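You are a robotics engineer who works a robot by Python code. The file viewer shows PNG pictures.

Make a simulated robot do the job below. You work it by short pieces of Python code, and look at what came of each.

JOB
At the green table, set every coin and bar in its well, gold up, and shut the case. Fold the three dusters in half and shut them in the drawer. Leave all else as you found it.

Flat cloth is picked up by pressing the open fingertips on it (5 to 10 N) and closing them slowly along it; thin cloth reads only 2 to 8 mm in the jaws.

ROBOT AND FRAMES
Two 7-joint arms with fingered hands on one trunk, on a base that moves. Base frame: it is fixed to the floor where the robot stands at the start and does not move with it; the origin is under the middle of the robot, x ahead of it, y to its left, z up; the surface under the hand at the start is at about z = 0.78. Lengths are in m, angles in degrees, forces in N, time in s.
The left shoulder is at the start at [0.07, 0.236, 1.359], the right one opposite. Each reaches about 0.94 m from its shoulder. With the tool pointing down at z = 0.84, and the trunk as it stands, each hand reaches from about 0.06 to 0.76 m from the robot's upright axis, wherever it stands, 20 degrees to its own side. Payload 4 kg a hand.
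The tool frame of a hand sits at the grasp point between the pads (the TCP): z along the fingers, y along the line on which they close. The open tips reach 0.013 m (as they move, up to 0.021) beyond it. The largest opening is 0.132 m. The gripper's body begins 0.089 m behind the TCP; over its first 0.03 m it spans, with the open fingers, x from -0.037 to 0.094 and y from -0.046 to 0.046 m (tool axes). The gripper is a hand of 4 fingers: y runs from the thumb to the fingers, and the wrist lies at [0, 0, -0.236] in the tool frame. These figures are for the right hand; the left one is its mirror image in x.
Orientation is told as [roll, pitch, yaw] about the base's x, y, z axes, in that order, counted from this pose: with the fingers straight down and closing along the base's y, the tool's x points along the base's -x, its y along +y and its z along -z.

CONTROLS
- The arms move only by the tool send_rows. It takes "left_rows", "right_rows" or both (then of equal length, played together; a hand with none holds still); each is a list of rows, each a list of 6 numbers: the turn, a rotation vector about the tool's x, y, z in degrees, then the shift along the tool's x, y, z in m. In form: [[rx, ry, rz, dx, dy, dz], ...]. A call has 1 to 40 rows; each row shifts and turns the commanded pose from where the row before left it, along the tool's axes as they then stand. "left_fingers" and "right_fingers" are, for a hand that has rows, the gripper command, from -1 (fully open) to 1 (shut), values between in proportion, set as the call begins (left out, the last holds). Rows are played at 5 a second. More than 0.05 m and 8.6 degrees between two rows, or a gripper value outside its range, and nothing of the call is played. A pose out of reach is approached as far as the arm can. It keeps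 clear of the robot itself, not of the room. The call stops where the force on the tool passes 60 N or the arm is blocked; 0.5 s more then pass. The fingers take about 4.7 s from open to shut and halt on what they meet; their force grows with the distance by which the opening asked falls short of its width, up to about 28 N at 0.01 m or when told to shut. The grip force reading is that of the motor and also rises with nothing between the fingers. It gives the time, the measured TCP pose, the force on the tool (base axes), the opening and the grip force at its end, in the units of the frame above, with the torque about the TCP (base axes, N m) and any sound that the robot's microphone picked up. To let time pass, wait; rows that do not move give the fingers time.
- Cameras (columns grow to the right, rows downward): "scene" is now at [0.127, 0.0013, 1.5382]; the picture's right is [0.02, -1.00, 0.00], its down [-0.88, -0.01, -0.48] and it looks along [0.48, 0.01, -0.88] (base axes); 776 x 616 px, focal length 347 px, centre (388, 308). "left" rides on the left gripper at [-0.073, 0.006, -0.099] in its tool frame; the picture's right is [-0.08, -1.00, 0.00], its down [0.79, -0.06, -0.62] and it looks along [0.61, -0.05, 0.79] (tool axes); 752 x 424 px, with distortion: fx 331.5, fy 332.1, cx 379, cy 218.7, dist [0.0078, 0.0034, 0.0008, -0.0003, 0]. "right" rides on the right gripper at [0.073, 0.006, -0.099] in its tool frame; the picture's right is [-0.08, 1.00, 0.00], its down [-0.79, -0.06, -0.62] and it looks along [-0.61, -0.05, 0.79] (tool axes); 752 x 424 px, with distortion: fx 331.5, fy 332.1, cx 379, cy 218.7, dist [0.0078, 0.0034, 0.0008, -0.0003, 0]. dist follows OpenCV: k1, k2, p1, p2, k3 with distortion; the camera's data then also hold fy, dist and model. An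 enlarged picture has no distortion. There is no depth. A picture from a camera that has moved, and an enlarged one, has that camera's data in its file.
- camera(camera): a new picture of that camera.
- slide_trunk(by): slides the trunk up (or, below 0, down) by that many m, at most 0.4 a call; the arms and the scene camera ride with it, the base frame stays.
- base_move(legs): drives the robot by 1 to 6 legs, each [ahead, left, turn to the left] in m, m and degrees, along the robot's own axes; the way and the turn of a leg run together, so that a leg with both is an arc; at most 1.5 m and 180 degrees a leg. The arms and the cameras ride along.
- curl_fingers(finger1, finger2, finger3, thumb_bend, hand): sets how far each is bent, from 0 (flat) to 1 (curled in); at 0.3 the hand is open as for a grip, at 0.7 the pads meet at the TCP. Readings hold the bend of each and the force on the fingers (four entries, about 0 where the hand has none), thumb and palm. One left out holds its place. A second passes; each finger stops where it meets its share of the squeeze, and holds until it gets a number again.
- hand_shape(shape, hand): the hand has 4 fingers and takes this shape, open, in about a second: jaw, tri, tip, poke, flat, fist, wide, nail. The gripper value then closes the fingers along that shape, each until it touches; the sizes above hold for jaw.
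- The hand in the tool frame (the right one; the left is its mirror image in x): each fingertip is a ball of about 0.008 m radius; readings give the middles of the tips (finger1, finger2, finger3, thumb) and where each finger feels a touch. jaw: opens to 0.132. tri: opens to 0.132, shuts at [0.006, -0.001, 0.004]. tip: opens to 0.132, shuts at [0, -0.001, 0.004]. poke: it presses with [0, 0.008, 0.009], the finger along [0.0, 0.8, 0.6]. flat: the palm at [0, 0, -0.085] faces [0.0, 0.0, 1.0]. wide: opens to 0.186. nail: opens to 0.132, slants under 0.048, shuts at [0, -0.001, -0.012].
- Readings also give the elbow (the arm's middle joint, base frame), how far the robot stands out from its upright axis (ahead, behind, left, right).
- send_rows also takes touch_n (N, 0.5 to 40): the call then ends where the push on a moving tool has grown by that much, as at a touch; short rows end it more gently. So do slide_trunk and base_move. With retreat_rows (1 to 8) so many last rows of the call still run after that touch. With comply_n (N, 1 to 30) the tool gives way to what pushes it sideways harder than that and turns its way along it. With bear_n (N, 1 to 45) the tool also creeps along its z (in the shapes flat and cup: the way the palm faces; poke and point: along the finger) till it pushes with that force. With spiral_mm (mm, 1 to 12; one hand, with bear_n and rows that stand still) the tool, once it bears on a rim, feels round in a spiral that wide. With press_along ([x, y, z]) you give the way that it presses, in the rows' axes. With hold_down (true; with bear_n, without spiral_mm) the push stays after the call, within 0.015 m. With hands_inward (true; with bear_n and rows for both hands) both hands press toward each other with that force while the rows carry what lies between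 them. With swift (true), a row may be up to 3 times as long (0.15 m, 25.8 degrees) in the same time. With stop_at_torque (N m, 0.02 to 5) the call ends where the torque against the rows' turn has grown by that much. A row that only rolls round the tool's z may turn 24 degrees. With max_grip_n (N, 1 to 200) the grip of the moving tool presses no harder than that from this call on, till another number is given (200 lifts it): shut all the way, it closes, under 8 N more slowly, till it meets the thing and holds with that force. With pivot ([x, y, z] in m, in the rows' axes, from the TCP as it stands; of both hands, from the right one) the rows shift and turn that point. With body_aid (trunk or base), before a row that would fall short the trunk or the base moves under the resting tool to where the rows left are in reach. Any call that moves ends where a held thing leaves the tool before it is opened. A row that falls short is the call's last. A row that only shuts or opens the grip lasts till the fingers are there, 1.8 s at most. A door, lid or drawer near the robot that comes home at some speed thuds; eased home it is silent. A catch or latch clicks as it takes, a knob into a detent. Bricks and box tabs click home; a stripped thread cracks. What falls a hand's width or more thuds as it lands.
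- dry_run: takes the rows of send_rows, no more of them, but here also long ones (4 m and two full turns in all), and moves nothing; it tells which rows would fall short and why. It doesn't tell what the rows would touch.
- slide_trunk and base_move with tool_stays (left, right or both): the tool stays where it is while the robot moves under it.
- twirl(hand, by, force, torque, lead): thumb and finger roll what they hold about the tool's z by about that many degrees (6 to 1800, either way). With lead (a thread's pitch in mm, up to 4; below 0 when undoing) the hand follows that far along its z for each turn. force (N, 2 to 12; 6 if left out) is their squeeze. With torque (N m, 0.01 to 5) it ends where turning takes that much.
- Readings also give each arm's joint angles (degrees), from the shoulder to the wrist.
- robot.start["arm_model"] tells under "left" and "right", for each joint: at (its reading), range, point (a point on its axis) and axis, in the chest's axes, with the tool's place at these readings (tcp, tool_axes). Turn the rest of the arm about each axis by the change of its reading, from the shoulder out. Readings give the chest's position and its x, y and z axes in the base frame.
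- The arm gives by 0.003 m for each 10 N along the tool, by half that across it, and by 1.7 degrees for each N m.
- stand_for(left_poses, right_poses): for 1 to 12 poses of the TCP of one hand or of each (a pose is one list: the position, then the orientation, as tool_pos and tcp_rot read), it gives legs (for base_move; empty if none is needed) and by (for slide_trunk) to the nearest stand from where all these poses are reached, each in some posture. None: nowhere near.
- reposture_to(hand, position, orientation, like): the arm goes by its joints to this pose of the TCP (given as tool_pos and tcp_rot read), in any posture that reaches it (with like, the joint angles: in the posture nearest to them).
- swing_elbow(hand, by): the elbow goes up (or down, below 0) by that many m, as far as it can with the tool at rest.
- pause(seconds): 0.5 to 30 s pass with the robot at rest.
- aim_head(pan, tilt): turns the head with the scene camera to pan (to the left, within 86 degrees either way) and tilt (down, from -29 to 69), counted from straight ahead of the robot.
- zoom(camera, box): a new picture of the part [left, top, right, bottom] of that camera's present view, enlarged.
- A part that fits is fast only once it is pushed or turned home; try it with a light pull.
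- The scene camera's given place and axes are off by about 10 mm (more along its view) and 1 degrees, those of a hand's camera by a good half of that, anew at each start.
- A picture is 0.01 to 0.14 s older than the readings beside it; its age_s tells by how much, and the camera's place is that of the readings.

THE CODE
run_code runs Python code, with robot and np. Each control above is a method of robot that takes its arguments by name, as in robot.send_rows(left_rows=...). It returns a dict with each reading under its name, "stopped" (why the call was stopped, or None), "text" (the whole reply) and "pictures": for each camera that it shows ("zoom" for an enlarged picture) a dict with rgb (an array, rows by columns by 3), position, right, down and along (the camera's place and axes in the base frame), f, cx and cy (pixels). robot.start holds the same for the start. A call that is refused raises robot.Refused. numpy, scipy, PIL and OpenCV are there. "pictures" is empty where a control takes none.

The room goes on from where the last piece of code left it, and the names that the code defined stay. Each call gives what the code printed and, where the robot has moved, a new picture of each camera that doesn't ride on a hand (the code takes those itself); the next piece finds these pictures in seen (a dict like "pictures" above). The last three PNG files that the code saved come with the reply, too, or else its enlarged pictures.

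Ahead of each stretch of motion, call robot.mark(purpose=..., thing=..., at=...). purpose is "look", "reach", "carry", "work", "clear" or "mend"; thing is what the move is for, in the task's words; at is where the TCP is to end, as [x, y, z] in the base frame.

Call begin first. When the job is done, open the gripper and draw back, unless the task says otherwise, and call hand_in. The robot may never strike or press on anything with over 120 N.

Request:
begin()

```text
The code runs in /workdir/runs/start0.
time: 0.0
left_tool_pos: [0.477, 0.2399, 0.9043]
left_tcp_rot: [0.3, 0.2, -0.2]
left_force: [0.0, 0.0, 0.0]
left_torque: [0.0, 0.0, 0.0]
left_finger_gap: 0.1318
left_grip_force: 0.1
left_shape: jaw
left_bend: [0.3, 0.3, 0.3, 0.3]
left_finger forces: [0.0, 0.1, 0.0, 0.0, 0.1, 0.0]
left_fingertips: [[-0.0231, 0.0735, 0.0054], [-0.0011, 0.0745, 0.0043], [0.0236, 0.0735, 0.0048], [0.0, -0.0754, 0.0043]]
left_joint angles: [6.2, 4.3, -4.6, 109.4, 10.4, -115.6, 84.6]
left_elbow: [0.1378, 0.259, 1.0181]
right_tool_pos: [0.557, -0.2401, 0.902]
right_tcp_rot: [-0.1, -0.1, -0.4]
right_force: [0.0, 0.0, 0.0]
right_torque: [0.0, 0.0, 0.0]
right_finger_gap: 0.132
right_grip_force: 0.1
right_shape: jaw
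right_bend: [0.3, 0.3, 0.3, 0.3]
right_finger forces: [0.0, 0.1, 0.0, 0.0, 0.0, 0.0]
right_fingertips: [[0.0232, 0.0742, 0.0045], [0.0003, 0.0738, 0.0052], [-0.0231, 0.0744, 0.0054], [-0.0001, -0.0753, 0.0044]]
right_joint angles: [18.5, -2.7, 5.5, 93.0, -12.1, -111.3, -82.8]
right_elbow: [0.21, -0.2222, 1.0401]
trunk travel left (down, up): [-0.838, 0.102]
robot x, y, heading: [-0.0007, -0.0006, 0.1]
stands out: [0.6, 0.29, 0.32, 0.33]
chest position: [0.0036, 0.0, 1.3587]
chest axes: [[1.0, 0.0, -0.0029], [0.0, 1.0, -0.0001], [0.0029, 0.0001, 1.0]]
head pan, tilt: [0.9, 61.2]
at 0 s; pictures: scene
```

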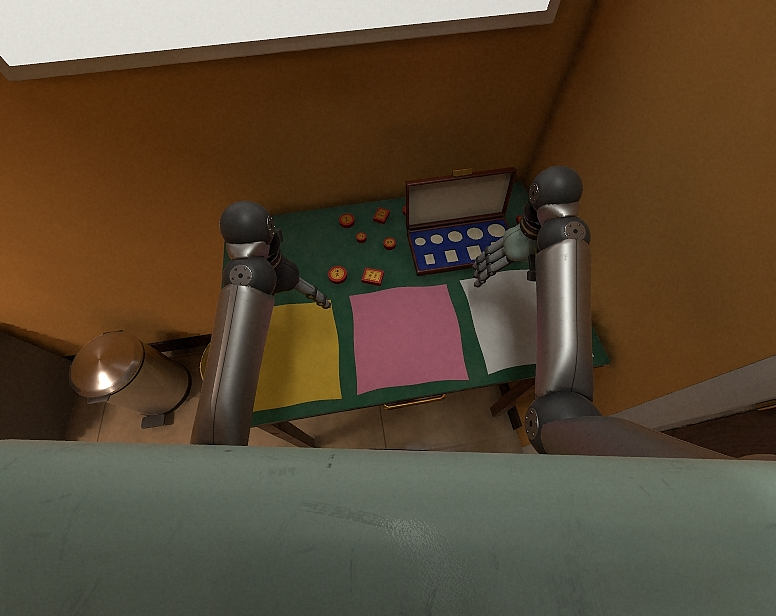

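```python
import numpy as np, json
from PIL import Image
print(robot.start.keys())
print(robot.start['text'][:3000])
print(json.dumps(robot.start['arm_model'],default=str))
def save(p,name):
    Image.fromarray(np.asarray(p['rgb']).astype(np.uint8)).save(name)
z=robot.zoom(camera='scene',box=[310,150,550,310]); save(z['pictures']['zoom'],'z1.png')
print({k:v for k,v in z['pictures']['zoom'].items() if k!='rgb'}, z['pictures']['zoom']['rgb'].shape)
l=robot.camera(camera='left'); save(l['pictures']['left'],'l.png')
r=robot.camera(camera='right'); save(r['pictures']['right'],'r.png')
print({k:v for k,v in l['pictures']['left'].items() if k!='rgb'})
print(l.keys())
```

```text
dict_keys(['stopped', 'text', 'time', 'left_tool_pos', 'left_tcp_rot', 'left_force', 'left_torque', 'left_finger_gap', 'left_grip_force', 'left_shape', 'left_bend', 'left_finger forces', 'left_fingertips', 'left_joint angles', 'left_elbow', 'right_tool_pos', 'right_tcp_rot', 'right_force', 'right_torque', 'right_finger_gap', 'right_grip_force', 'right_shape', 'right_bend', 'right_finger forces', 'right_fingertips', 'right_joint angles', 'right_elbow', 'trunk travel left (down, up)', 'robot x, y, heading', 'stands out', 'chest position', 'chest axes', 'head pan, tilt', 'pictures', 'arm_model'])
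time: 0.0
left_tool_pos: [0.477, 0.2399, 0.9043]
left_tcp_rot: [0.3, 0.2, -0.2]
left_force: [0.0, 0.0, 0.0]
left_torque: [0.0, 0.0, 0.0]
left_finger_gap: 0.1318
left_grip_force: 0.1
left_shape: jaw
left_bend: [0.3, 0.3, 0.3, 0.3]
left_finger forces: [0.0, 0.1, 0.0, 0.0, 0.1, 0.0]
left_fingertips: [[-0.0231, 0.0735, 0.0054], [-0.0011, 0.0745, 0.0043], [0.0236, 0.0735, 0.0048], [0.0, -0.0754, 0.0043]]
left_joint angles: [6.2, 4.3, -4.6, 109.4, 10.4, -115.6, 84.6]
left_elbow: [0.1378, 0.259, 1.0181]
right_tool_pos: [0.557, -0.2401, 0.902]
right_tcp_rot: [-0.1, -0.1, -0.4]
right_force: [0.0, 0.0, 0.0]
right_torque: [0.0, 0.0, 0.0]
right_finger_gap: 0.132
right_grip_force: 0.1
right_shape: jaw
right_bend: [0.3, 0.3, 0.3, 0.3]
right_finger forces: [0.0, 0.1, 0.0, 0.0, 0.0, 0.0]
right_fingertips: [[0.0232, 0.0742, 0.0045], [0.0003, 0.0738, 0.0052], [-0.0231, 0.0744, 0.0054], [-0.0001, -0.0753, 0.0044]]
right_joint angles: [18.5, -2.7, 5.5, 93.0, -12.1, -111.3, -82.8]
right_elbow: [0.21, -0.2222, 1.0401]
trunk travel left (down, up): [-0.838, 0.102]
robot x, y, heading: [-0.0007, -0.0006, 0.1]
stands out: [0.6, 0.29, 0.32, 0.33]
chest position: [0.0036, 0.0, 1.3587]
chest axes: [[1.0, 0.0, -0.0029], [0.0, 1.0, -0.0001], [0.0029, 0.0001, 1.0]]
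head pan, tilt: [0.9, 61.2]
{"left": {"at": [6.17, 4.33, -4.64, 109.4, 10.42, -115.62, 84.56], "range": [[-66.0, 170.0], [-23.0, 147.0], [-147.0, 147.0], [2.0, 144.0], [-84.0, 84.0], [-115.0, 115.0], [-172.0, 172.0]], "point": [[0.0661, 0.1621, 0.0005], [0.0661, 0.2354, 0.0005], [0.0776, 0.2433, -0.1028], [0.1354, 0.2591, -0.3405], [0.4008, 0.2322, -0.2491], [0.4711, 0.2385, -0.2149], [0.4713, 0.2388, -0.2699]], "axis": [[0.0, -1.0, -0.0001], [0.9939, 0.0, 0.1103], [-0.11, -0.0756, 0.9911], [-0.072, -0.9939, -0.0838], [-0.433, -0.0445, 0.9003], [0.0917, -0.9958, -0.0052], [-0.0027, -0.0054, 1.0]], "slides": [false, false, false, false, false, false, false], "tcp": [0.4718, 0.2398, -0.4513], "tool_axes": [[-1.0, 0.0031, -0.0027], [0.0031, 1.0, 0.0054], [0.0027, 0.0054, -1.0]]}, "right": {"at": [18.47, -2.71, 5.55, 92.99, -12.11, -111.34, -82.77], "range": [[-66.0, 170.0], [-23.0, 147.0], [-147.0, 147.0], [2.0, 144.0], [-84.0, 84.0], [-115.0, 115.0], [-172.0, 172.0]], "point": [[0.0661, -0.1624, 0.0005], [0.0661, -0.2356, 0.0004], [0.0994, -0.2307, -0.0982], [0.2066, -0.2222, -0.3185], [0.4778, -0.2486, -0.246], [0.5502, -0.2398, -0.217], [0.5506, -0.2399, -0.272]], "axis": [[0.0, -1.0, -0.0001], [-0.9476, 0.0, -0.3196], [0.3192, 0.0474, -0.9465], [-0.0766, -0.9942, -0.0756], [0.368, 0.0423, -0.9289], [0.1194, -0.9928, 0.0021], [0.0072, -0.0013, -1.0]], "slides": [false, false, false, false, false, false, false], "tcp": [0.5519, -0.2401, -0.4533], "tool_axes": [[-1.0, 0.0064, -0.0072], [0.0064, 1.0, -0.0012], [0.0072, -0.0013, -1.0]]}}
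{'position': array([1.2700e-01, 1.3000e-03, 1.5382e+00]), 'right': array([ 0.0163, -0.9999,  0.    ]), 'down': array([-0.8776, -0.0143, -0.4793]), 'along': array([ 0.4792,  0.0078, -0.8777]), 'f': 1123.2, 'cx': 252.2, 'cy': 560.2, 'age_s': 0.053} (616, 776, 3)
{'position': array([0.5495, 0.2441, 1.0029]), 'right': array([ 0.0728, -0.9973, -0.0046]), 'down': array([-0.7832, -0.0599,  0.6189]), 'along': array([-0.6175, -0.0415, -0.7854]), 'f': 331.5, 'cx': 379.0, 'cy': 218.7, 'fy': 332.1, 'dist': array([ 0.0078,  0.0034,  0.0008, -0.0003,  0.    ]), 'model': 'radial', 'age_s': 0.031}
dict_keys(['stopped', 'text', 'taken', 'pictures'])
at 0 s; pictures: z1.png, l.png, r.png
```

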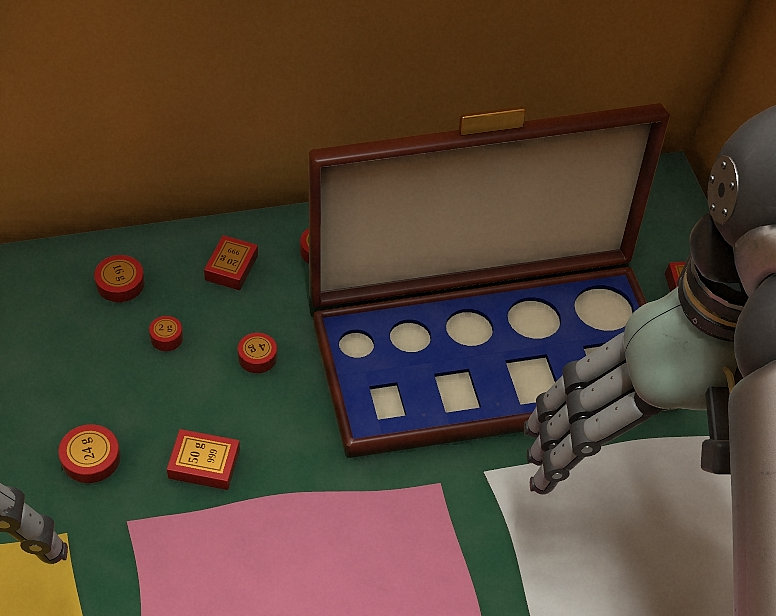

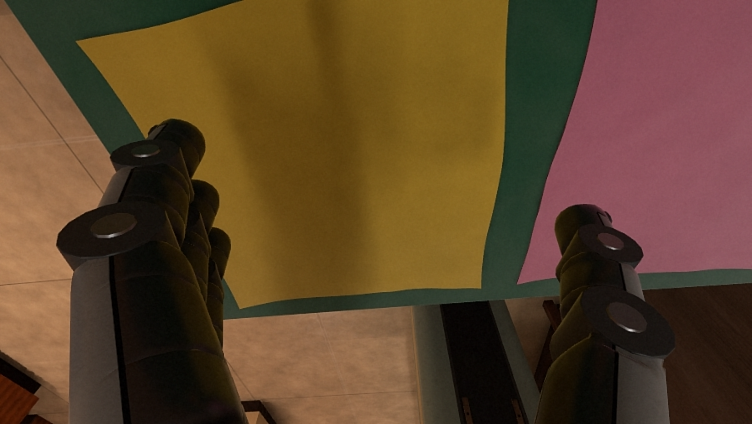

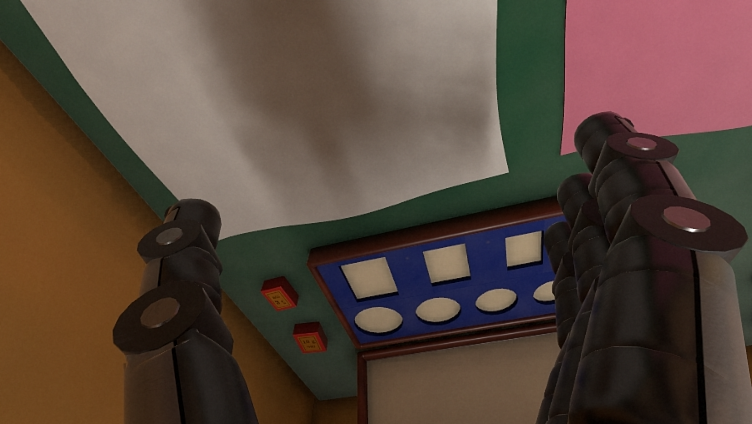

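```python
def Z(cam,box,name):
    z=robot.zoom(camera=cam,box=box); p=z['pictures']['zoom']; save(p,name); return p
S0=robot.camera(camera='scene')['pictures']['scene']
pa=Z('scene',[315,195,445,298],'z1.png')
pb=Z('scene',[400,160,545,275],'z2.png')
pc=Z('scene',[200,260,620,470],'z3.png')
```

```text
at 0 s; pictures: z1.png, z2.png, z3.png
```

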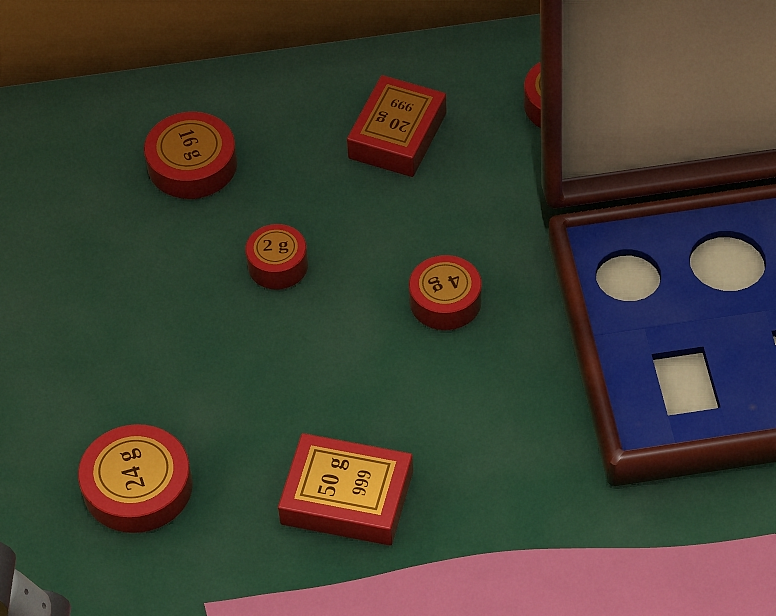

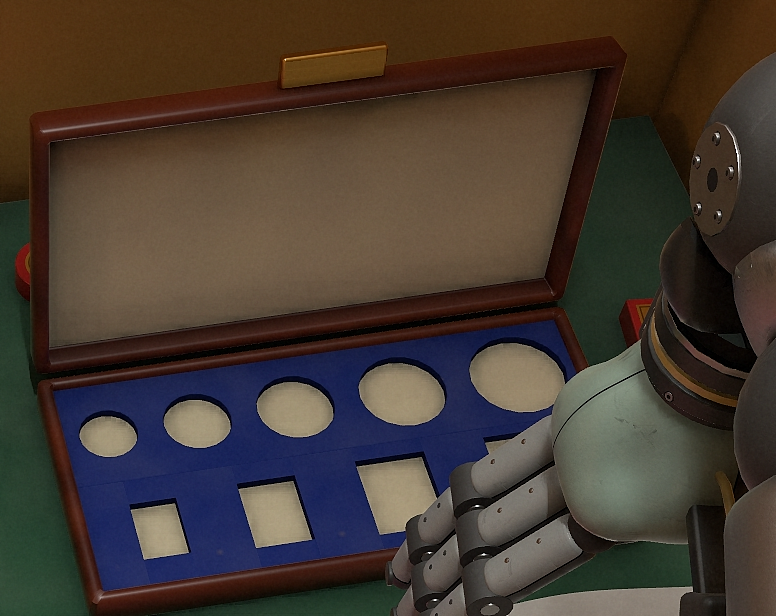

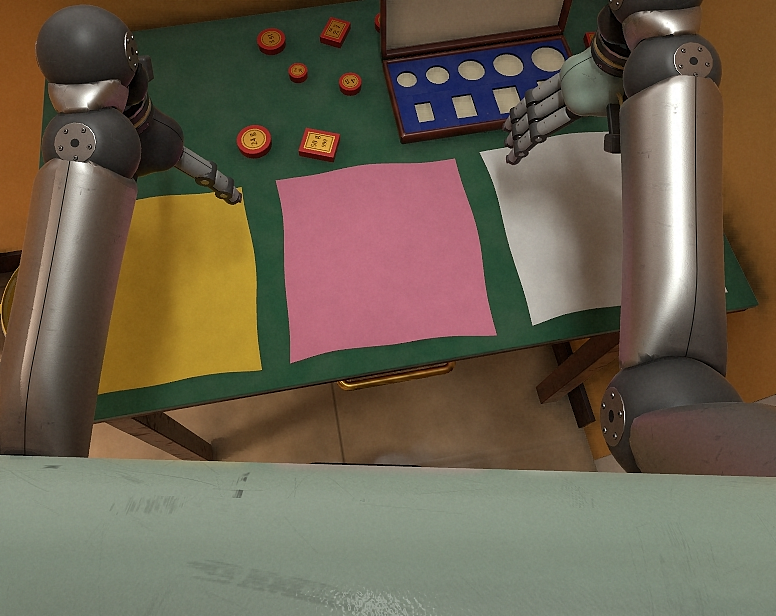

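```python
pd=Z('right',[230,240,400,380],'z1.png')
pe=Z('right',[290,180,600,380],'z2.png')
pf=Z('scene',[340,360,480,450],'z3.png')
print(pd['rgb'].shape)
```

```text
(421, 752, 3)
at 0 s; pictures: z1.png, z2.png, z3.png
```

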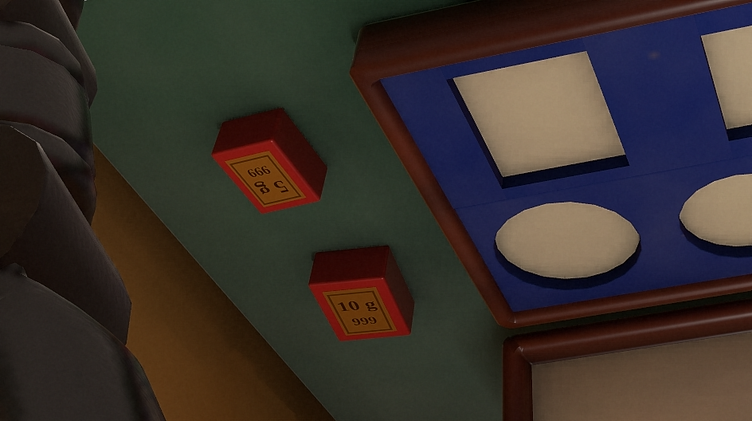

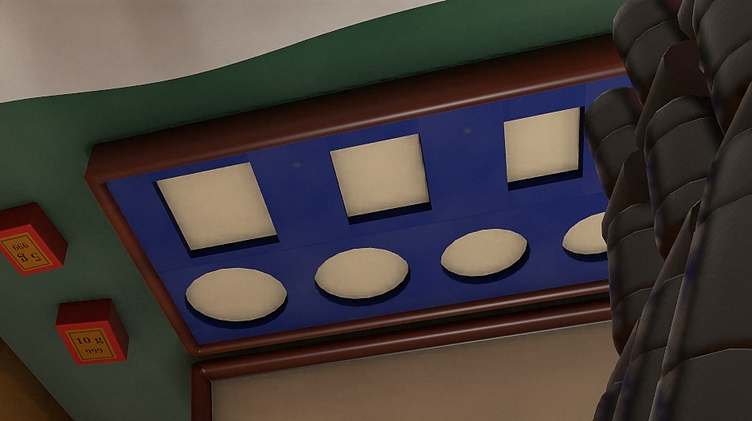

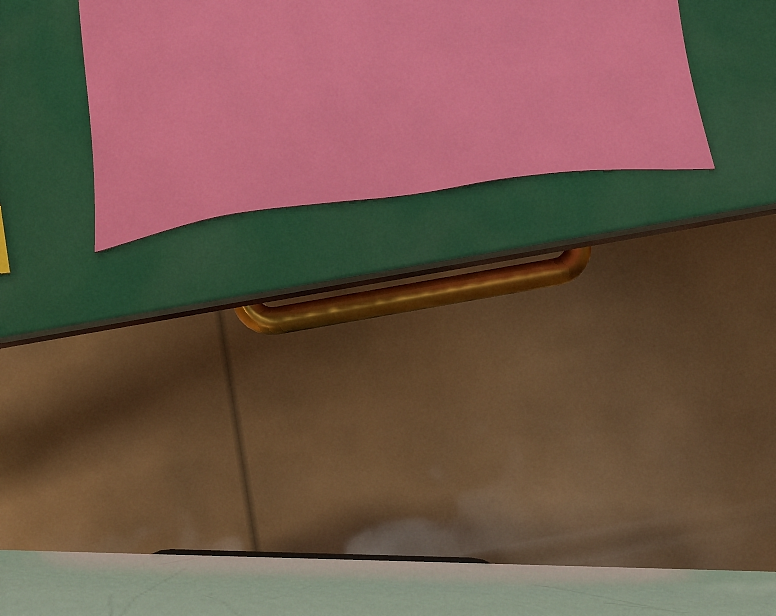

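```python
import cv2
from scipy.spatial.transform import Rotation as Rot
np.set_printoptions(precision=4,suppress=True,linewidth=160)
def ray(p,u,v):
    if 'dist' in p and p.get('dist') is not None and np.any(np.asarray(p['dist'])!=0):
        K=np.array([[p['f'],0,p['cx']],[0,p.get('fy',p['f']),p['cy']],[0,0,1]])
        x,y=cv2.undistortPoints(np.array([[[u,v]]],float),K,np.asarray(p['dist'],float))[0,0]
    else:
        x=(u-p['cx'])/p['f']; y=(v-p['cy'])/p.get('fy',p['f'])
    d=np.asarray(p['right'])*x+np.asarray(p['down'])*y+np.asarray(p['along'])
    return np.asarray(p['position'],float), d/np.linalg.norm(d)
def hit(p,u,v,z):
    o,d=ray(p,u,v); return o+d*(z-o[2])/d[2]
def proj(p,X):
    X=np.asarray(X,float)-p['position']
    x=X@p['right']/(X@p['along']); y=X@p['down']/(X@p['along'])
    if p.get('dist') is not None:
        k1,k2,p1,p2,k3=p['dist']; r2=x*x+y*y; s=1+k1*r2+k2*r2**2+k3*r2**3
        x,y=x*s+2*p1*x*y+p2*(r2+2*x*x), y*s+p1*(r2+2*y*y)+2*p2*x*y
    return np.stack([p['cx']+p['f']*x,p['cy']+p.get('fy',p['f'])*y],-1)
def tri(obs):
    A=np.zeros((3,3));b=np.zeros(3);rs=[]
    for p,u,v in obs:
        o,d=ray(p,u,v); M=np.eye(3)-np.outer(d,d); A+=M;b+=M@o; rs.append((o,M))
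    X=np.linalg.solve(A,b); return X,[round(float(np.linalg.norm(M@(X-o))),4) for o,M in rs]
L0=l['pictures']['left']; R0=r['pictures']['right']
print('pink near-left',tri([(pc,290,362),(L0,518,284)]))
print('yellow near-right',tri([(pc,262,370),(L0,481,289)]))
print('pink far-right',tri([(pc,455,159),(R0,561,155)]))
print('white far-left',tri([(pc,480,151),(R0,508,172)]))
zt=0.78
for n,(u,v) in dict(pinkFL=(276,181),pinkFR=(455,159),pinkNR=(496,335),pinkNL=(290,362),yFR=(242,187),yNR=(262,370),wFL=(480,151),wNL=(533,325),tableNR=(760,303),tableN1=(100,421),tableFL=(47,33),tableF=(330,3)).items(): print(n,hit(pc,u,v,zt))
for n,(u,v) in dict(yFL=(76,41),yNL=(240,308),tNL=(232,319),tL=(5,0)).items(): print(n,hit(L0,u,v,zt))
for n,(u,v) in dict(wFR=(218,239),tFR=(316,400),tR=(0,40)).items(): print(n,hit(R0,u,v,zt))
print('tFR',hit(pb,650,116,zt))
for n,(u,v) in dict(c16=(190,146),c2=(276,245),c4=(445,281),c24=(134,470),b50=(346,480),b20=(397,115),c8=(563,88)).items(): print(n,hit(pa,u,v,zt+0.012))
for n,(u,v) in dict(b5=(266,177),b10=(359,309)).items(): print(n,hit(pd,u,v,zt+0.012))
for n,(u,v) in dict(w1=(108,434),w2=(197,421),w3=(295,407),w4=(401,391),w5=(518,375),r1=(160,529),r2=(275,512),r3=(400,494)).items(): print(n,hit(pb,u,v,zt+0.015))
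```

```text
pink near-left (array([0.3164, 0.0819, 0.7885]), [0.0119, 0.0119])
yellow near-right (array([0.3071, 0.1152, 0.7888]), [0.0126, 0.0126])
pink far-right (array([ 0.5857, -0.1334,  0.8217]), [0.0005, 0.0005])
white far-left (array([ 0.5919, -0.1655,  0.8294]), [0.0021, 0.0021])
pinkFL [0.5733 0.1065 0.78  ]
pinkFR [ 0.613  -0.1412  0.78  ]
pinkNR [ 0.3616 -0.1747  0.78  ]
pinkNL [0.3248 0.0726 0.78  ]
yFR [0.563  0.1522 0.78  ]
yNR [0.3148 0.105  0.78  ]
wFL [ 0.6269 -0.1773  0.78  ]
wNL [ 0.3748 -0.2209  0.78  ]
tableNR [ 0.4076 -0.5058  0.78  ]
tableN1 [0.2541 0.2842 0.78  ]
tableFL [0.8373 0.4854 0.78  ]
tableF [0.9093 0.0423 0.78  ]
yFL [0.4955 0.4231 0.78  ]
yNL [0.2399 0.3738 0.78  ]
tNL [0.2191 0.3864 0.78  ]
tL [0.5132 0.4515 0.78  ]
wFR [ 0.6674 -0.3927  0.78  ]
tFR [ 0.9865 -0.3696  0.78  ]
tR [ 0.5049 -0.4588  0.78  ]
tFR [ 0.9944 -0.3987  0.78  ]
c16 [0.8196 0.1297 0.792 ]
c2 [0.7598 0.0855 0.792 ]
c4 [0.7399 0.0071 0.792 ]
c24 [0.6335 0.1404 0.792 ]
b50 [0.6298 0.0483 0.792 ]
b20 [0.841  0.0316 0.792 ]
c8 [ 0.8598 -0.0485  0.792 ]
b5 [ 0.7389 -0.3548  0.792 ]
b10 [ 0.818  -0.3411  0.792 ]
w1 [ 0.742  -0.0764  0.795 ]
w2 [ 0.7512 -0.1221  0.795 ]
w3 [ 0.7612 -0.1729  0.795 ]
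w4 [ 0.7727 -0.2284  0.795 ]
w5 [ 0.7845 -0.2902  0.795 ]
r1 [ 0.6826 -0.1003  0.795 ]
r2 [ 0.694  -0.1578  0.795 ]
r3 [ 0.7062 -0.221   0.795 ]
at 0 s; pictures: none, as the robot has not moved
```

```python
def bright(p,name,g=0.6):
    a=np.asarray(p['rgb']).astype(float)/255; Image.fromarray((a**g*255).astype(np.uint8)).save(name)
pg=robot.zoom(camera='left',box=[200,220,752,424])['pictures']['zoom']; bright(pg,'z1.png')
ph=robot.zoom(camera='scene',box=[440,280,776,500])['pictures']['zoom']; bright(ph,'z2.png')
pi_=robot.zoom(camera='scene',box=[150,300,400,480])['pictures']['zoom']; bright(pi_,'z3.png')
for u,v in [(467,305),(492,420),(415,307),(441,305),(489,301),(505,301)]:
    o,d=ray(L0,u,v); print(u,v,o+d*(0-o[1])/d[1])
for z in (0.1,0.2,0.3): print('base front',hit(pf,160,552,z),hit(pf,485,562,z))
for z in (0.7,0.72,0.74): print('handle',hit(pf,262,320,z),hit(pf,575,268,z))
print('edge',hit(pf,0,340,0.78),hit(pf,775,207,0.78))
print('case',hit(pb,95,598,0.80),hit(pb,38,385,0.80),hit(pb,568,308,0.80))
for z in (0.9,0.92,0.94,0.96): print('lid top',hit(pb,32,120,z),hit(pb,622,42,z))
```

```text
467 305 [-0.059   0.      0.5275]
492 420 [-0.0754  0.      0.7599]
415 307 [-0.6555  0.      0.0868]
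441 305 [-0.26    0.      0.3754]
489 301 [0.0528 0.     0.6028]
505 301 [0.1096 0.     0.6468]
base front [0.2907 0.0779 0.1   ] [ 0.2879 -0.1482  0.1   ]
base front [0.2793 0.0725 0.2   ] [ 0.2767 -0.1378  0.2   ]
base front [0.2679 0.0672 0.3   ] [ 0.2655 -0.1274  0.3   ]
handle [0.3159 0.0061 0.7   ] [ 0.3404 -0.1295  0.7   ]
handle [0.3114 0.006  0.72  ] [ 0.3353 -0.1264  0.72  ]
handle [0.3069 0.0059 0.74  ] [ 0.3302 -0.1233  0.74  ]
edge [0.2886 0.1067 0.78  ] [ 0.3457 -0.1983  0.78  ]
case [ 0.6375 -0.0668  0.8   ] [ 0.7693 -0.0408  0.8   ] [ 0.8265 -0.3208  0.8   ]
lid top [ 0.8495 -0.0338  0.9   ] [ 0.9099 -0.3302  0.9   ]
lid top [ 0.8268 -0.0327  0.92  ] [ 0.8853 -0.3199  0.92  ]
lid top [ 0.8042 -0.0316  0.94  ] [ 0.8608 -0.3095  0.94  ]
lid top [ 0.7815 -0.0305  0.96  ] [ 0.8363 -0.2991  0.96  ]
at 0 s; pictures: z1.png, z2.png, z3.png
```

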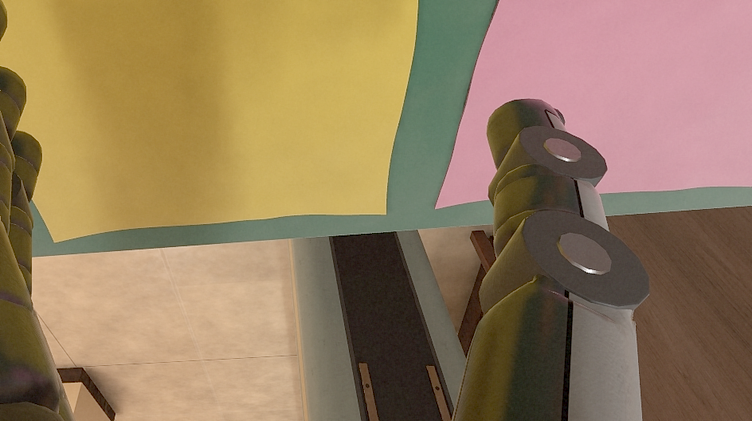

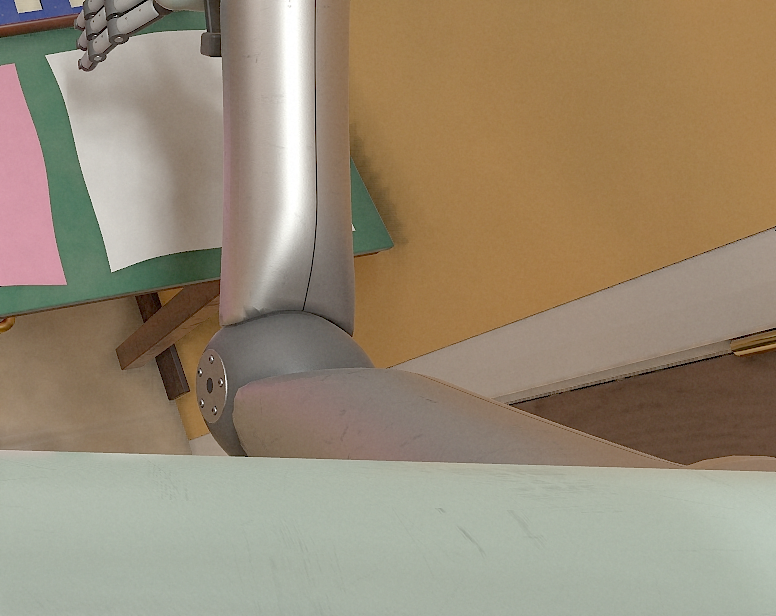

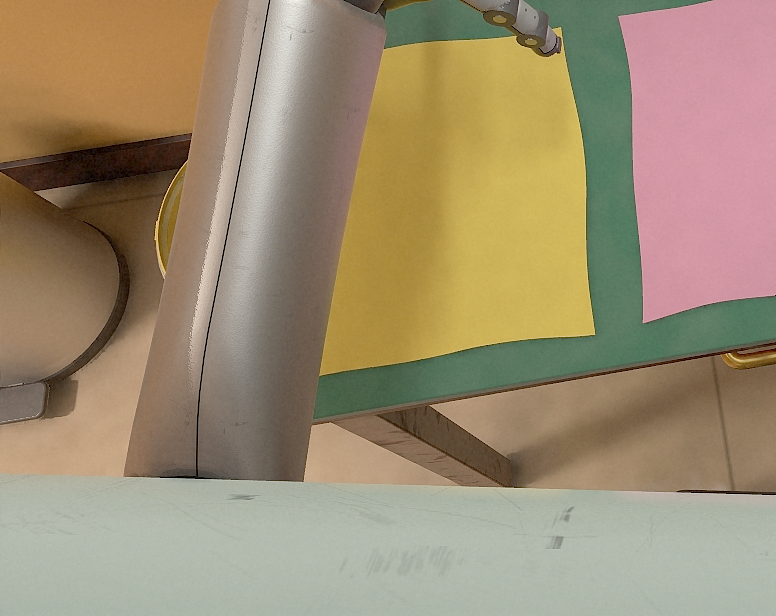

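```python
print('feet',hit(pi_,512,455,0),hit(pi_,505,487,0),hit(ph,117,348,0),hit(ph,123,370,0))
print('wall base',hit(ph,176,400,0),hit(ph,190,440,0), 'door',hit(ph,192,440,0))
TH=np.radians(11.0)
def T2(P): 
    P=np.asarray(P,float); c,s=np.cos(TH),np.sin(TH); return np.array([c*P[0]+s*P[1],-s*P[0]+c*P[1],*P[2:]])
def W2(P):
    P=np.asarray(P,float); c,s=np.cos(TH),np.sin(TH); return np.array([c*P[0]-s*P[1],s*P[0]+c*P[1],*P[2:]])
for X in (hit(pi_,512,455,0),hit(pi_,505,487,0),hit(ph,117,348,0),hit(ph,123,370,0),hit(ph,190,440,0),hit(ph,393,248,.78)): print(T2(X))
rp=[[0.8196,0.1297,0.79,0,0,11],[0.6335,0.1404,0.79,0,0,11],[0.841,0.0316,0.79,0,0,11],[0.8598,-0.0485,0.79,0,0,11],[0.818,-0.341,0.79,0,0,11],[0.7845,-0.29,0.86,0,0,11],[0.8196,0.1297,0.86,0,0,11]]
print(robot.stand_for(right_poses=rp)['text'])
print(robot.stand_for(right_poses=rp[3:6],left_poses=[[0.8196,0.1297,0.79,0,0,-169],[0.8598,-0.0485,0.85,0,0,-169],[0.7845,-0.29,0.86,0,0,-169]])['text'])
```

```text
feet [0.344  0.3112 0.    ] [0.3035 0.3158 0.    ] [ 0.4803 -0.441   0.    ] [ 0.44   -0.4471  0.    ]
wall base [ 0.3879 -0.5374  0.    ] [ 0.3196 -0.5515  0.    ] door [ 0.3197 -0.555   0.    ]
[0.3971 0.2398 0.    ]
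[0.3582 0.2521 0.    ]
[ 0.3874 -0.5245  0.    ]
[ 0.3466 -0.5229  0.    ]
[ 0.2085 -0.6023  0.    ]
[ 0.3001 -0.5698  0.78  ]
legs: [[0.3, 0.0, 0.0], [0.0, 0.0, 15.0]]
by: -0.1
legs: None
by: None
at 0 s; pictures: scene
```

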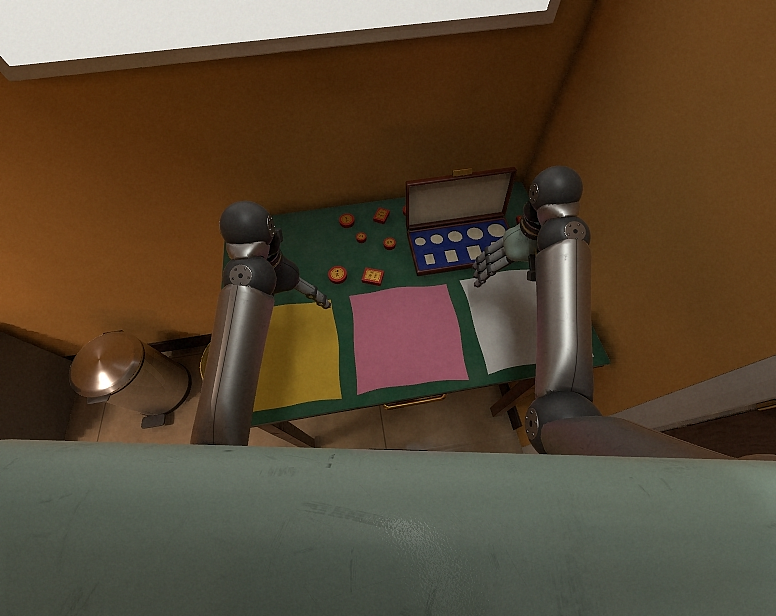

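```python
from scipy.spatial.transform import Slerp
RD=np.diag([-1.,1,-1])
def RM(rpy): return Rot.from_euler('xyz',rpy,degrees=True).as_matrix()@RD
def RPY(R): return Rot.from_matrix(R@RD).as_euler('xyz',degrees=True)
ST=dict(robot.start)
def upd(r):
    for k,v in r.items():
        if k!='pictures': ST[k]=v
    return r
def pose(h): return np.array(ST[h+'_tool_pos'],float), RM(ST[h+'_tcp_rot'])
def rows_from(poses):
    out=[]
    for (p0,R0_),(p1,R1) in zip(poses[:-1],poses[1:]):
        out.append([*Rot.from_matrix(R0_.T@R1).as_rotvec(degrees=True),*(R0_.T@(p1-p0))])
    return [[float(x) for x in r_] for r_ in out]
def dense(start,wps,blend=0.03):
    """polyline through wps (pos,R) with rounded corners; returns dense pos, Rotation"""
    P=[np.array(start[0],float)]+[np.array(w[0],float) for w in wps]
    Rs=[start[1]]
    for w in wps: Rs.append(Rs[-1] if w[1] is None else (RM(w[1]) if np.ndim(w[1])==1 else np.array(w[1])))
    n=len(P)-1; sl=Slerp(np.arange(n+1),Rot.from_matrix(np.array(Rs)))
    L=[max(np.linalg.norm(P[i+1]-P[i]),1e-6) for i in range(n)]
    ts=np.linspace(0,n,200*n+1); pos=np.array([np.interp(ts,np.arange(n+1),np.array(P)[:,k]) for k in range(3)]).T
    for i in range(1,n):
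        b=min(blend,0.48*L[i-1],0.48*L[i]); t0=i-b/L[i-1]; t1=i+b/L[i]
        A=P[i]+(P[i-1]-P[i])*b/L[i-1]; B=P[i]+(P[i+1]-P[i])*b/L[i]
        m=(ts>t0)&(ts<t1); s=np.where(ts[m]<i,0.5*(ts[m]-t0)/max(i-t0,1e-9),0.5+0.5*(ts[m]-i)/max(t1-i,1e-9))[:,None]
        pos[m]=(1-s)**2*A+2*s*(1-s)*P[i]+s**2*B
    return ts,pos,sl
def plan(start,wps,step=0.04,rstep=7.5,blend=0.03,n=None,ease=True):
    ts,pos,sl=dense(start,wps,blend); R=sl(ts)
    dl=np.linalg.norm(np.diff(pos,axis=0),axis=1)/step; dr=np.degrees((R[:-1].inv()*R[1:]).magnitude())/rstep
    c=np.concatenate([[0],np.cumsum(np.maximum(np.maximum(dl,dr),1e-9))]); tot=c[-1]
    N=n or max(1,int(np.ceil(tot+(1.2 if ease and tot>0.6 else 0))))
    w=np.ones(N)
    if ease and N>=3: w[0]=0.5; w[-1]=0.35
    if ease and N>=6: w[-2]=0.8
    while n is None and tot/w.sum()>1.1: w=np.insert(w,len(w)//2,1.0)
    s=np.concatenate([[0],np.cumsum(w)])/w.sum()*tot
    tt=np.clip(np.interp(s,c,ts),0,ts[-1]); pp=np.array([np.interp(tt,ts,pos[:,k]) for k in range(3)]).T
    return list(zip(pp,sl(tt).as_matrix()))
def brief(r,hs=('right',)):
    print('t',r.get('time'),'stopped:',r.get('stopped'))
    for h in hs:
        print(' ',h,'pos',r[h+'_tool_pos'],'rot',r[h+'_tcp_rot'],'F',r[h+'_force'],'gap',r[h+'_finger_gap'],'grip',r[h+'_grip_force'],'elbow',r[h+'_elbow'])
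def go(h,wps,fingers=None,step=0.04,rstep=7.5,blend=0.03,n=None,ease=True,extra=0,dry=False,quiet=False,**kw):
    rows=rows_from(plan(pose(h),wps,step,rstep,blend,n,ease))+[[0.]*6]*extra
    if dry: return robot.dry_run(**{h+'_rows':rows})
    a={h+'_rows':rows}
    if fingers is not None: a[h+'_fingers']=float(fingers)
    r=upd(robot.send_rows(**a,**kw))
    if not quiet: brief(r,(h,))
    return r
def go2(lw,rw,lf=None,rf=None,step=0.04,rstep=7.5,blend=0.03,ease=True,extra=0,dry=False,n=None,**kw):
    n=n or max(len(plan(pose('left'),lw,step,rstep,blend,None,ease)),len(plan(pose('right'),rw,step,rstep,blend,None,ease)))-1
    a=dict(left_rows=rows_from(plan(pose('left'),lw,step,rstep,blend,n,ease))+[[0.]*6]*extra,right_rows=rows_from(plan(pose('right'),rw,step,rstep,blend,n,ease))+[[0.]*6]*extra)
    if dry: return robot.dry_run(**a)
    if lf is not None: a['left_fingers']=float(lf)
    if rf is not None: a['right_fingers']=float(rf)
    r=upd(robot.send_rows(**a,**kw)); brief(r,('left','right')); return r
print('wall',T2(hit(pi_,30,191,0)),T2(hit(pi_,185,167,0)))
B=np.array([0.25,-0.10,0])
tg=dict(c4=(0.728,-0.134),c16=(0.829,-0.029),c24=(0.649,0.017),b50=(0.627,-0.073),b20=(0.832,-0.129),c8=(0.835,-0.212),w5=(0.715,-0.434),b10=(0.738,-0.491),b5=(0.658,-0.489))
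for k,(u,v) in tg.items():
    print(k,go('right',[(np.array([u,v,0.87])-B,[0,0,0]),(np.array([u,v,0.795])-B,[0,0,0])],dry=True)['text'][:300])
```

```text
wall [0.9058 0.9323 0.    ] [0.905 0.703 0.   ]
c4 every row is in reach
right fingertips at the last pose, as now bent (base frame): [[0.454, 0.04, 0.791], [0.477, 0.04, 0.791], [0.5, 0.04, 0.791], [0.477, -0.109, 0.792]]
c16 right hand would fall short: row 7, 8, 9, 10, 11 (row 7: the arm would meet the robot's body; short by 0.009 m and 0.0 degrees; another posture of the arm reaches the last pose; with body_aid the robot looks for a place from which the rows are in reach)
right fingertips at the last pose, as now bent
c24 right hand would fall short: row 11, 12, 13 (row 11: the arm would meet the robot's body; short by 0.036 m and 0.0 degrees; another posture of the arm reaches the last pose; with body_aid the robot looks for a place from which the rows are in reach)
right fingertips at the last pose, as now bent (ba
b50 every row is in reach
right fingertips at the last pose, as now bent (base frame): [[0.353, 0.101, 0.791], [0.376, 0.101, 0.791], [0.399, 0.101, 0.791], [0.376, -0.048, 0.792]]
b20 every row is in reach
right fingertips at the last pose, as now bent (base frame): [[0.558, 0.045, 0.791], [0.581, 0.045, 0.791], [0.604, 0.045, 0.791], [0.581, -0.104, 0.792]]
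c8 every row is in reach
right fingertips at the last pose, as now bent (base frame): [[0.561, -0.038, 0.791], [0.584, -0.038, 0.791], [0.607, -0.038, 0.791], [0.584, -0.187, 0.792]]
w5 every row is in reach
right fingertips at the last pose, as now bent (base frame): [[0.441, -0.26, 0.791], [0.464, -0.26, 0.791], [0.487, -0.26, 0.791], [0.464, -0.409, 0.792]]
b10 every row is in reach
right fingertips at the last pose, as now bent (base frame): [[0.464, -0.317, 0.791], [0.487, -0.317, 0.791], [0.51, -0.317, 0.791], [0.487, -0.466, 0.792]]
b5 every row is in reach
right fingertips at the last pose, as now bent (base frame): [[0.384, -0.315, 0.791], [0.407, -0.315, 0.791], [0.43, -0.315, 0.791], [0.407, -0.464, 0.792]]
at 0 s; pictures: scene
```

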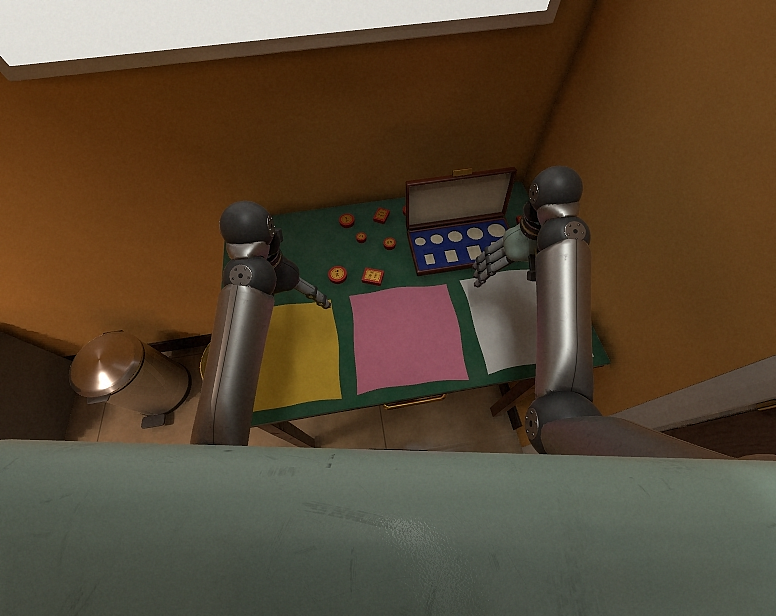

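```python
pj=robot.zoom(camera='scene',box=[440,0,640,160])['pictures']['zoom']; bright(pj,'z1.png')
pk=robot.zoom(camera='scene',box=[0,0,200,160])['pictures']['zoom']; bright(pk,'z2.png')
def hitu(p,a,b,u):
    o,d=ray(p,a,b); o=T2(o); d=T2(d); return o+d*(u-o[0])/d[0]
for a,b in [(10,81),(552,23),(10,66),(547,10)]: print(hitu(S0,a,b,0.92))
print(go2([([0.47,0.42,0.92],[0,0,0])],[([0.47,0.0,0.90],[0,0,0])],dry=True)['text'])
```

```text
[0.92   0.5521 1.1723]
[ 0.92   -0.5112  1.1875]
[0.92   0.531  1.1961]
[ 0.92   -0.4903  1.2109]
left hand would fall short: row 1, 3, 5 (row 1: joint 6 at its end (1 is at the shoulder); short by 0.007 m and 0.0 degrees; another posture of the arm reaches the last pose; with body_aid the robot looks for a place from which the rows are in reach)
left fingertips at the last pose, as now bent (base frame): [[0.492, 0.494, 0.916], [0.469, 0.494, 0.916], [0.446, 0.494, 0.916], [0.469, 0.344, 0.917]]
right fingertips at the last pose, as now bent (base frame): [[0.446, 0.074, 0.896], [0.469, 0.074, 0.896], [0.492, 0.074, 0.896], [0.469, -0.075, 0.897]]
at 0 s; pictures: scene, z1.png, z2.png
```

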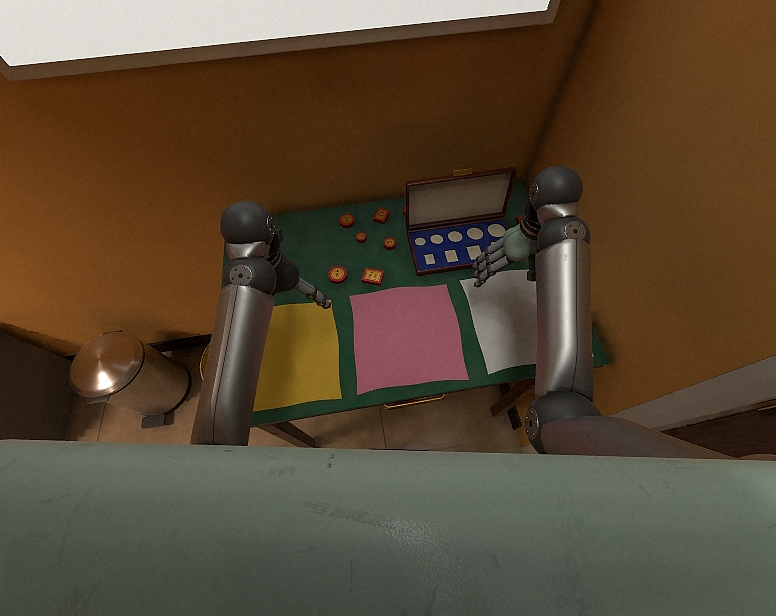

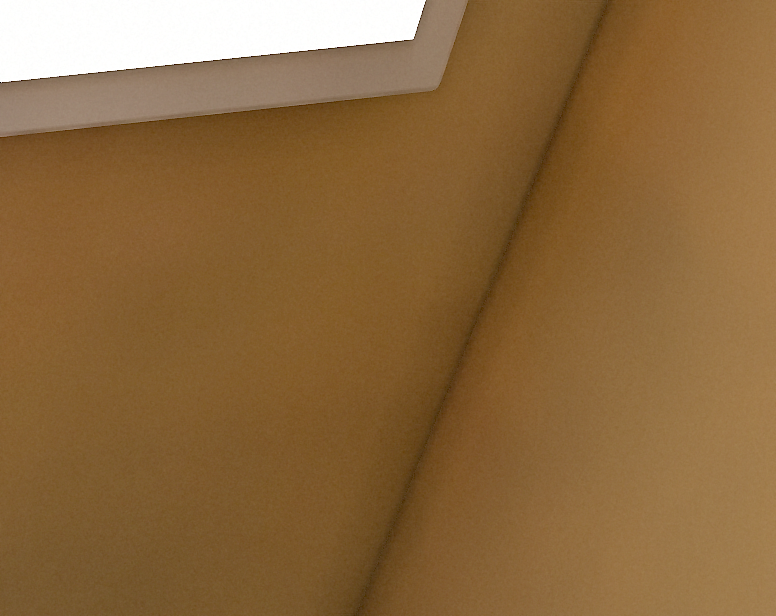

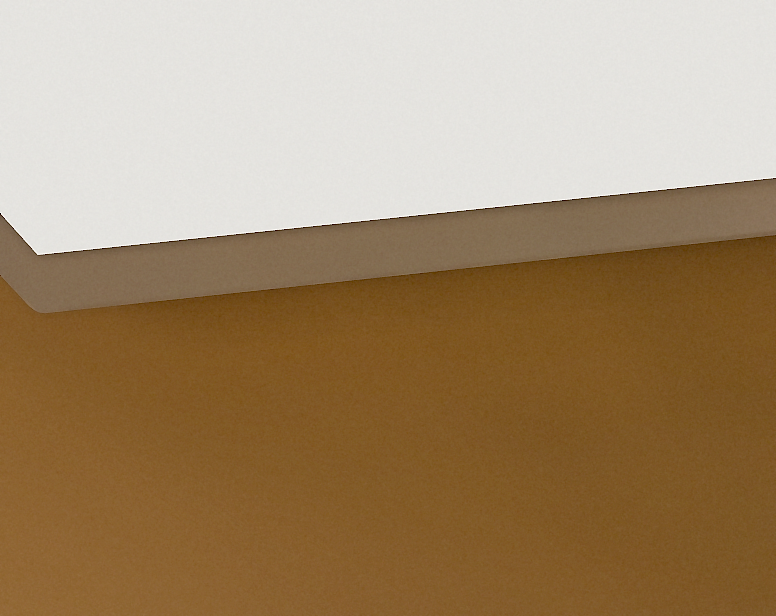

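```python
robot.mark(purpose='reach',thing='2 g coin',at=[float(x) for x in W2([0.72,-0.07,0.90])])
r=go2([([0.49,0.42,0.895],[0,0,0])],[([0.47,0.03,0.90],[0,0,0])])
def CAM(c='right'): return robot.camera(camera=c)['pictures'][c]
R1=CAM(); save(R1,'r.png')
def leg_to(u,v,hd):
    x,y,h=ST['robot x, y, heading']; t=W2([u,v]); d=t-np.array([x,y]); hr=np.radians(h)
    d=np.array([np.cos(hr)*d[0]+np.sin(hr)*d[1],-np.sin(hr)*d[0]+np.cos(hr)*d[1]]); th=np.radians(hd-h)
    V=np.eye(2) if abs(th)<1e-4 else np.array([[np.sin(th),-(1-np.cos(th))],[1-np.cos(th),np.sin(th)]])/th
    a=np.linalg.solve(V,d); return [float(a[0]),float(a[1]),float(hd-h)]
print(leg_to(0.25,-0.10,11.0))
S1=CAM('scene')
p1=Z('scene',[390,150,590,310],'z1.png')
```

```text
t 3.0 stopped: None
  left pos [0.489, 0.4204, 0.8956] rot [-0.1, 0.2, -0.2] F [-0.1, 0.0, -0.2] gap 0.1318 grip 0.1 elbow [0.1709, 0.283, 1.0289]
  right pos [0.4686, 0.0307, 0.9007] rot [-0.2, 0.0, 0.2] F [0.0, -0.1, -0.1] gap 0.132 grip 0.0 elbow [0.19, -0.176, 1.037]
[0.2595134841435646, -0.07538782367891973, 10.9]
at 3 s; pictures: scene, r.png, z1.png
```

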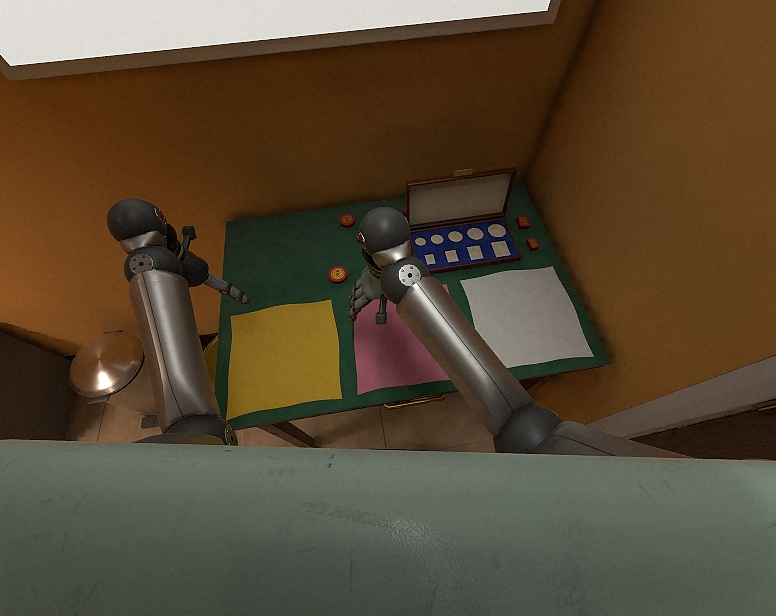

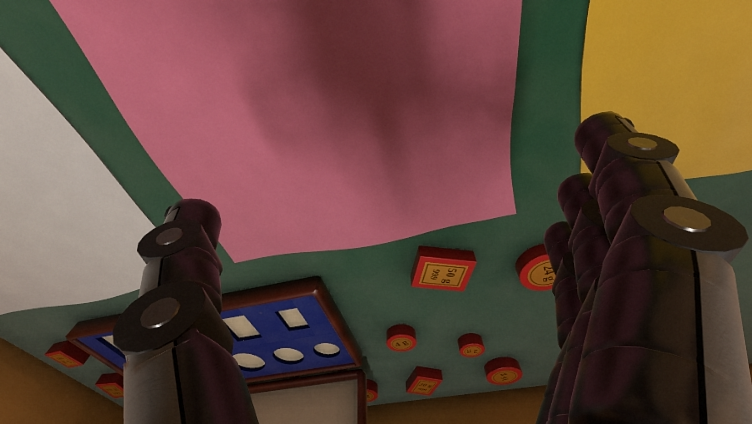

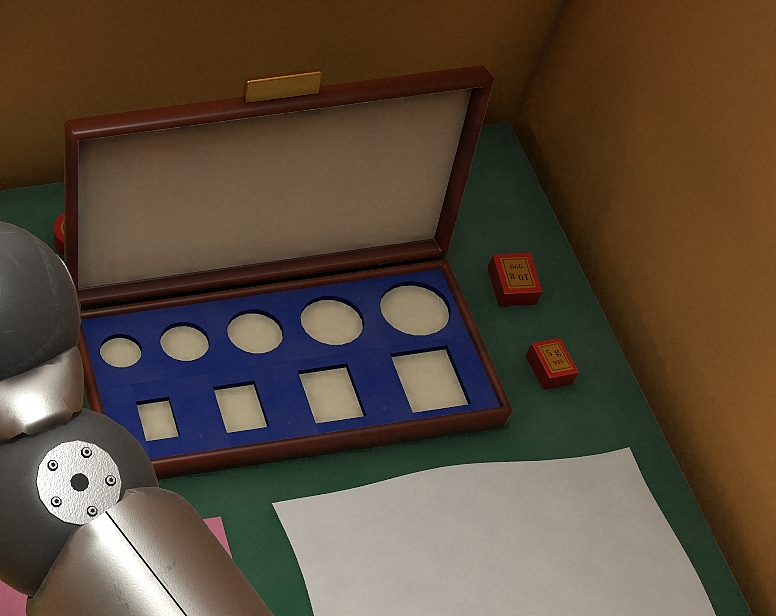

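```python
A={}
A['case']=robot.zoom(camera='scene',box=[400,195,545,290])['pictures']['zoom']
A['r_pieces']=robot.zoom(camera='right',box=[340,235,570,415])['pictures']['zoom']
A['r_case']=robot.zoom(camera='right',box=[210,265,400,420])['pictures']['zoom']
A['white']=robot.zoom(camera='scene',box=[440,240,620,390])['pictures']['zoom']
A['yellow']=robot.zoom(camera='scene',box=[200,280,380,440])['pictures']['zoom']
r=upd(robot.base_move(legs=[leg_to(0.25,-0.10,11.0)])); brief(r,('left','right')); print(r['robot x, y, heading'],r['chest position'],T2(r['right_tool_pos']))
R2=CAM(); save(R2,'r.png')
```

```text
t 6.6 stopped: None
  left pos [0.663, 0.4575, 0.8956] rot [-0.1, 0.2, 10.9] F [-0.3, 0.5, -0.1] gap 0.1318 grip 0.2 elbow [0.377, 0.262, 1.0281]
  right pos [0.7187, 0.0713, 0.9007] rot [0.0, 0.1, 11.4] F [0.1, -0.3, -0.1] gap 0.132 grip 0.0 elbow [0.5041, -0.194, 1.0421]
[0.2625, -0.0449, 11.2] [0.2674, -0.0466, 1.3585] [ 0.7191 -0.0671  0.9007]
at 7 s; pictures: scene, r.png
```

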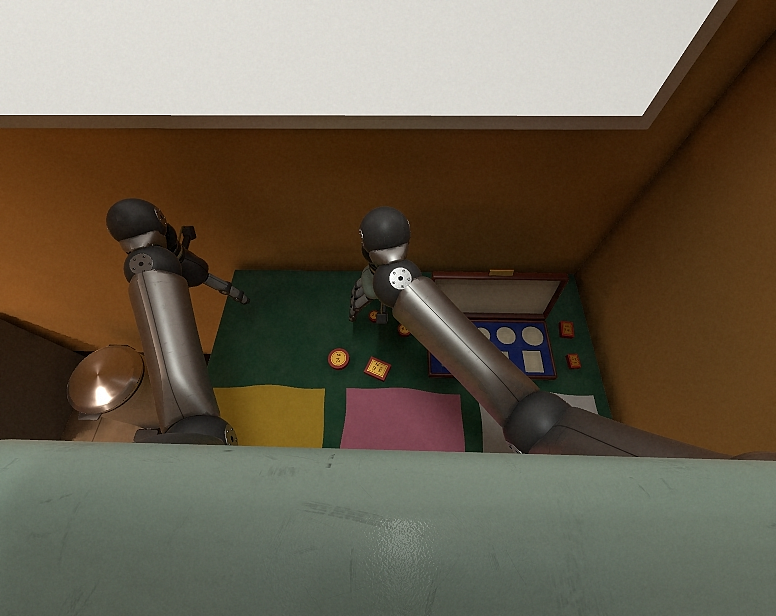

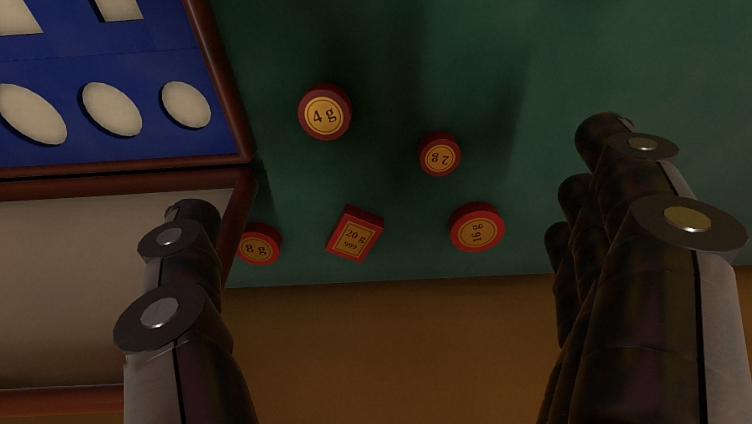

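```python
def ZZ(cam,box): return robot.zoom(camera=cam,box=[int(round(b)) for b in box])['pictures']['zoom']
A['r2_pieces']=ZZ('right',[215,70,540,285]); save(A['r2_pieces'],'z1.png')
A['r2_case']=ZZ('right',[0,0,300,210]); save(A['r2_case'],'z2.png')
A['s2_case']=ZZ('scene',[420,255,600,395])
r=upd(robot.hand_shape(shape='tip',hand='right')); print(r['right_fingertips'],r['right_bend'],r['right_finger_gap'])
R3=CAM(); save(R3,'r.png')
```

```text
[[0.0234, 0.0993, -0.0094], [0.0003, 0.0738, 0.0052], [-0.0229, 0.0994, -0.0093], [-0.0001, -0.0758, 0.0041]] [0.05, 0.3, 0.05, 0.25] 0.132
at 7 s; pictures: scene, z1.png, z2.png, r.png
```

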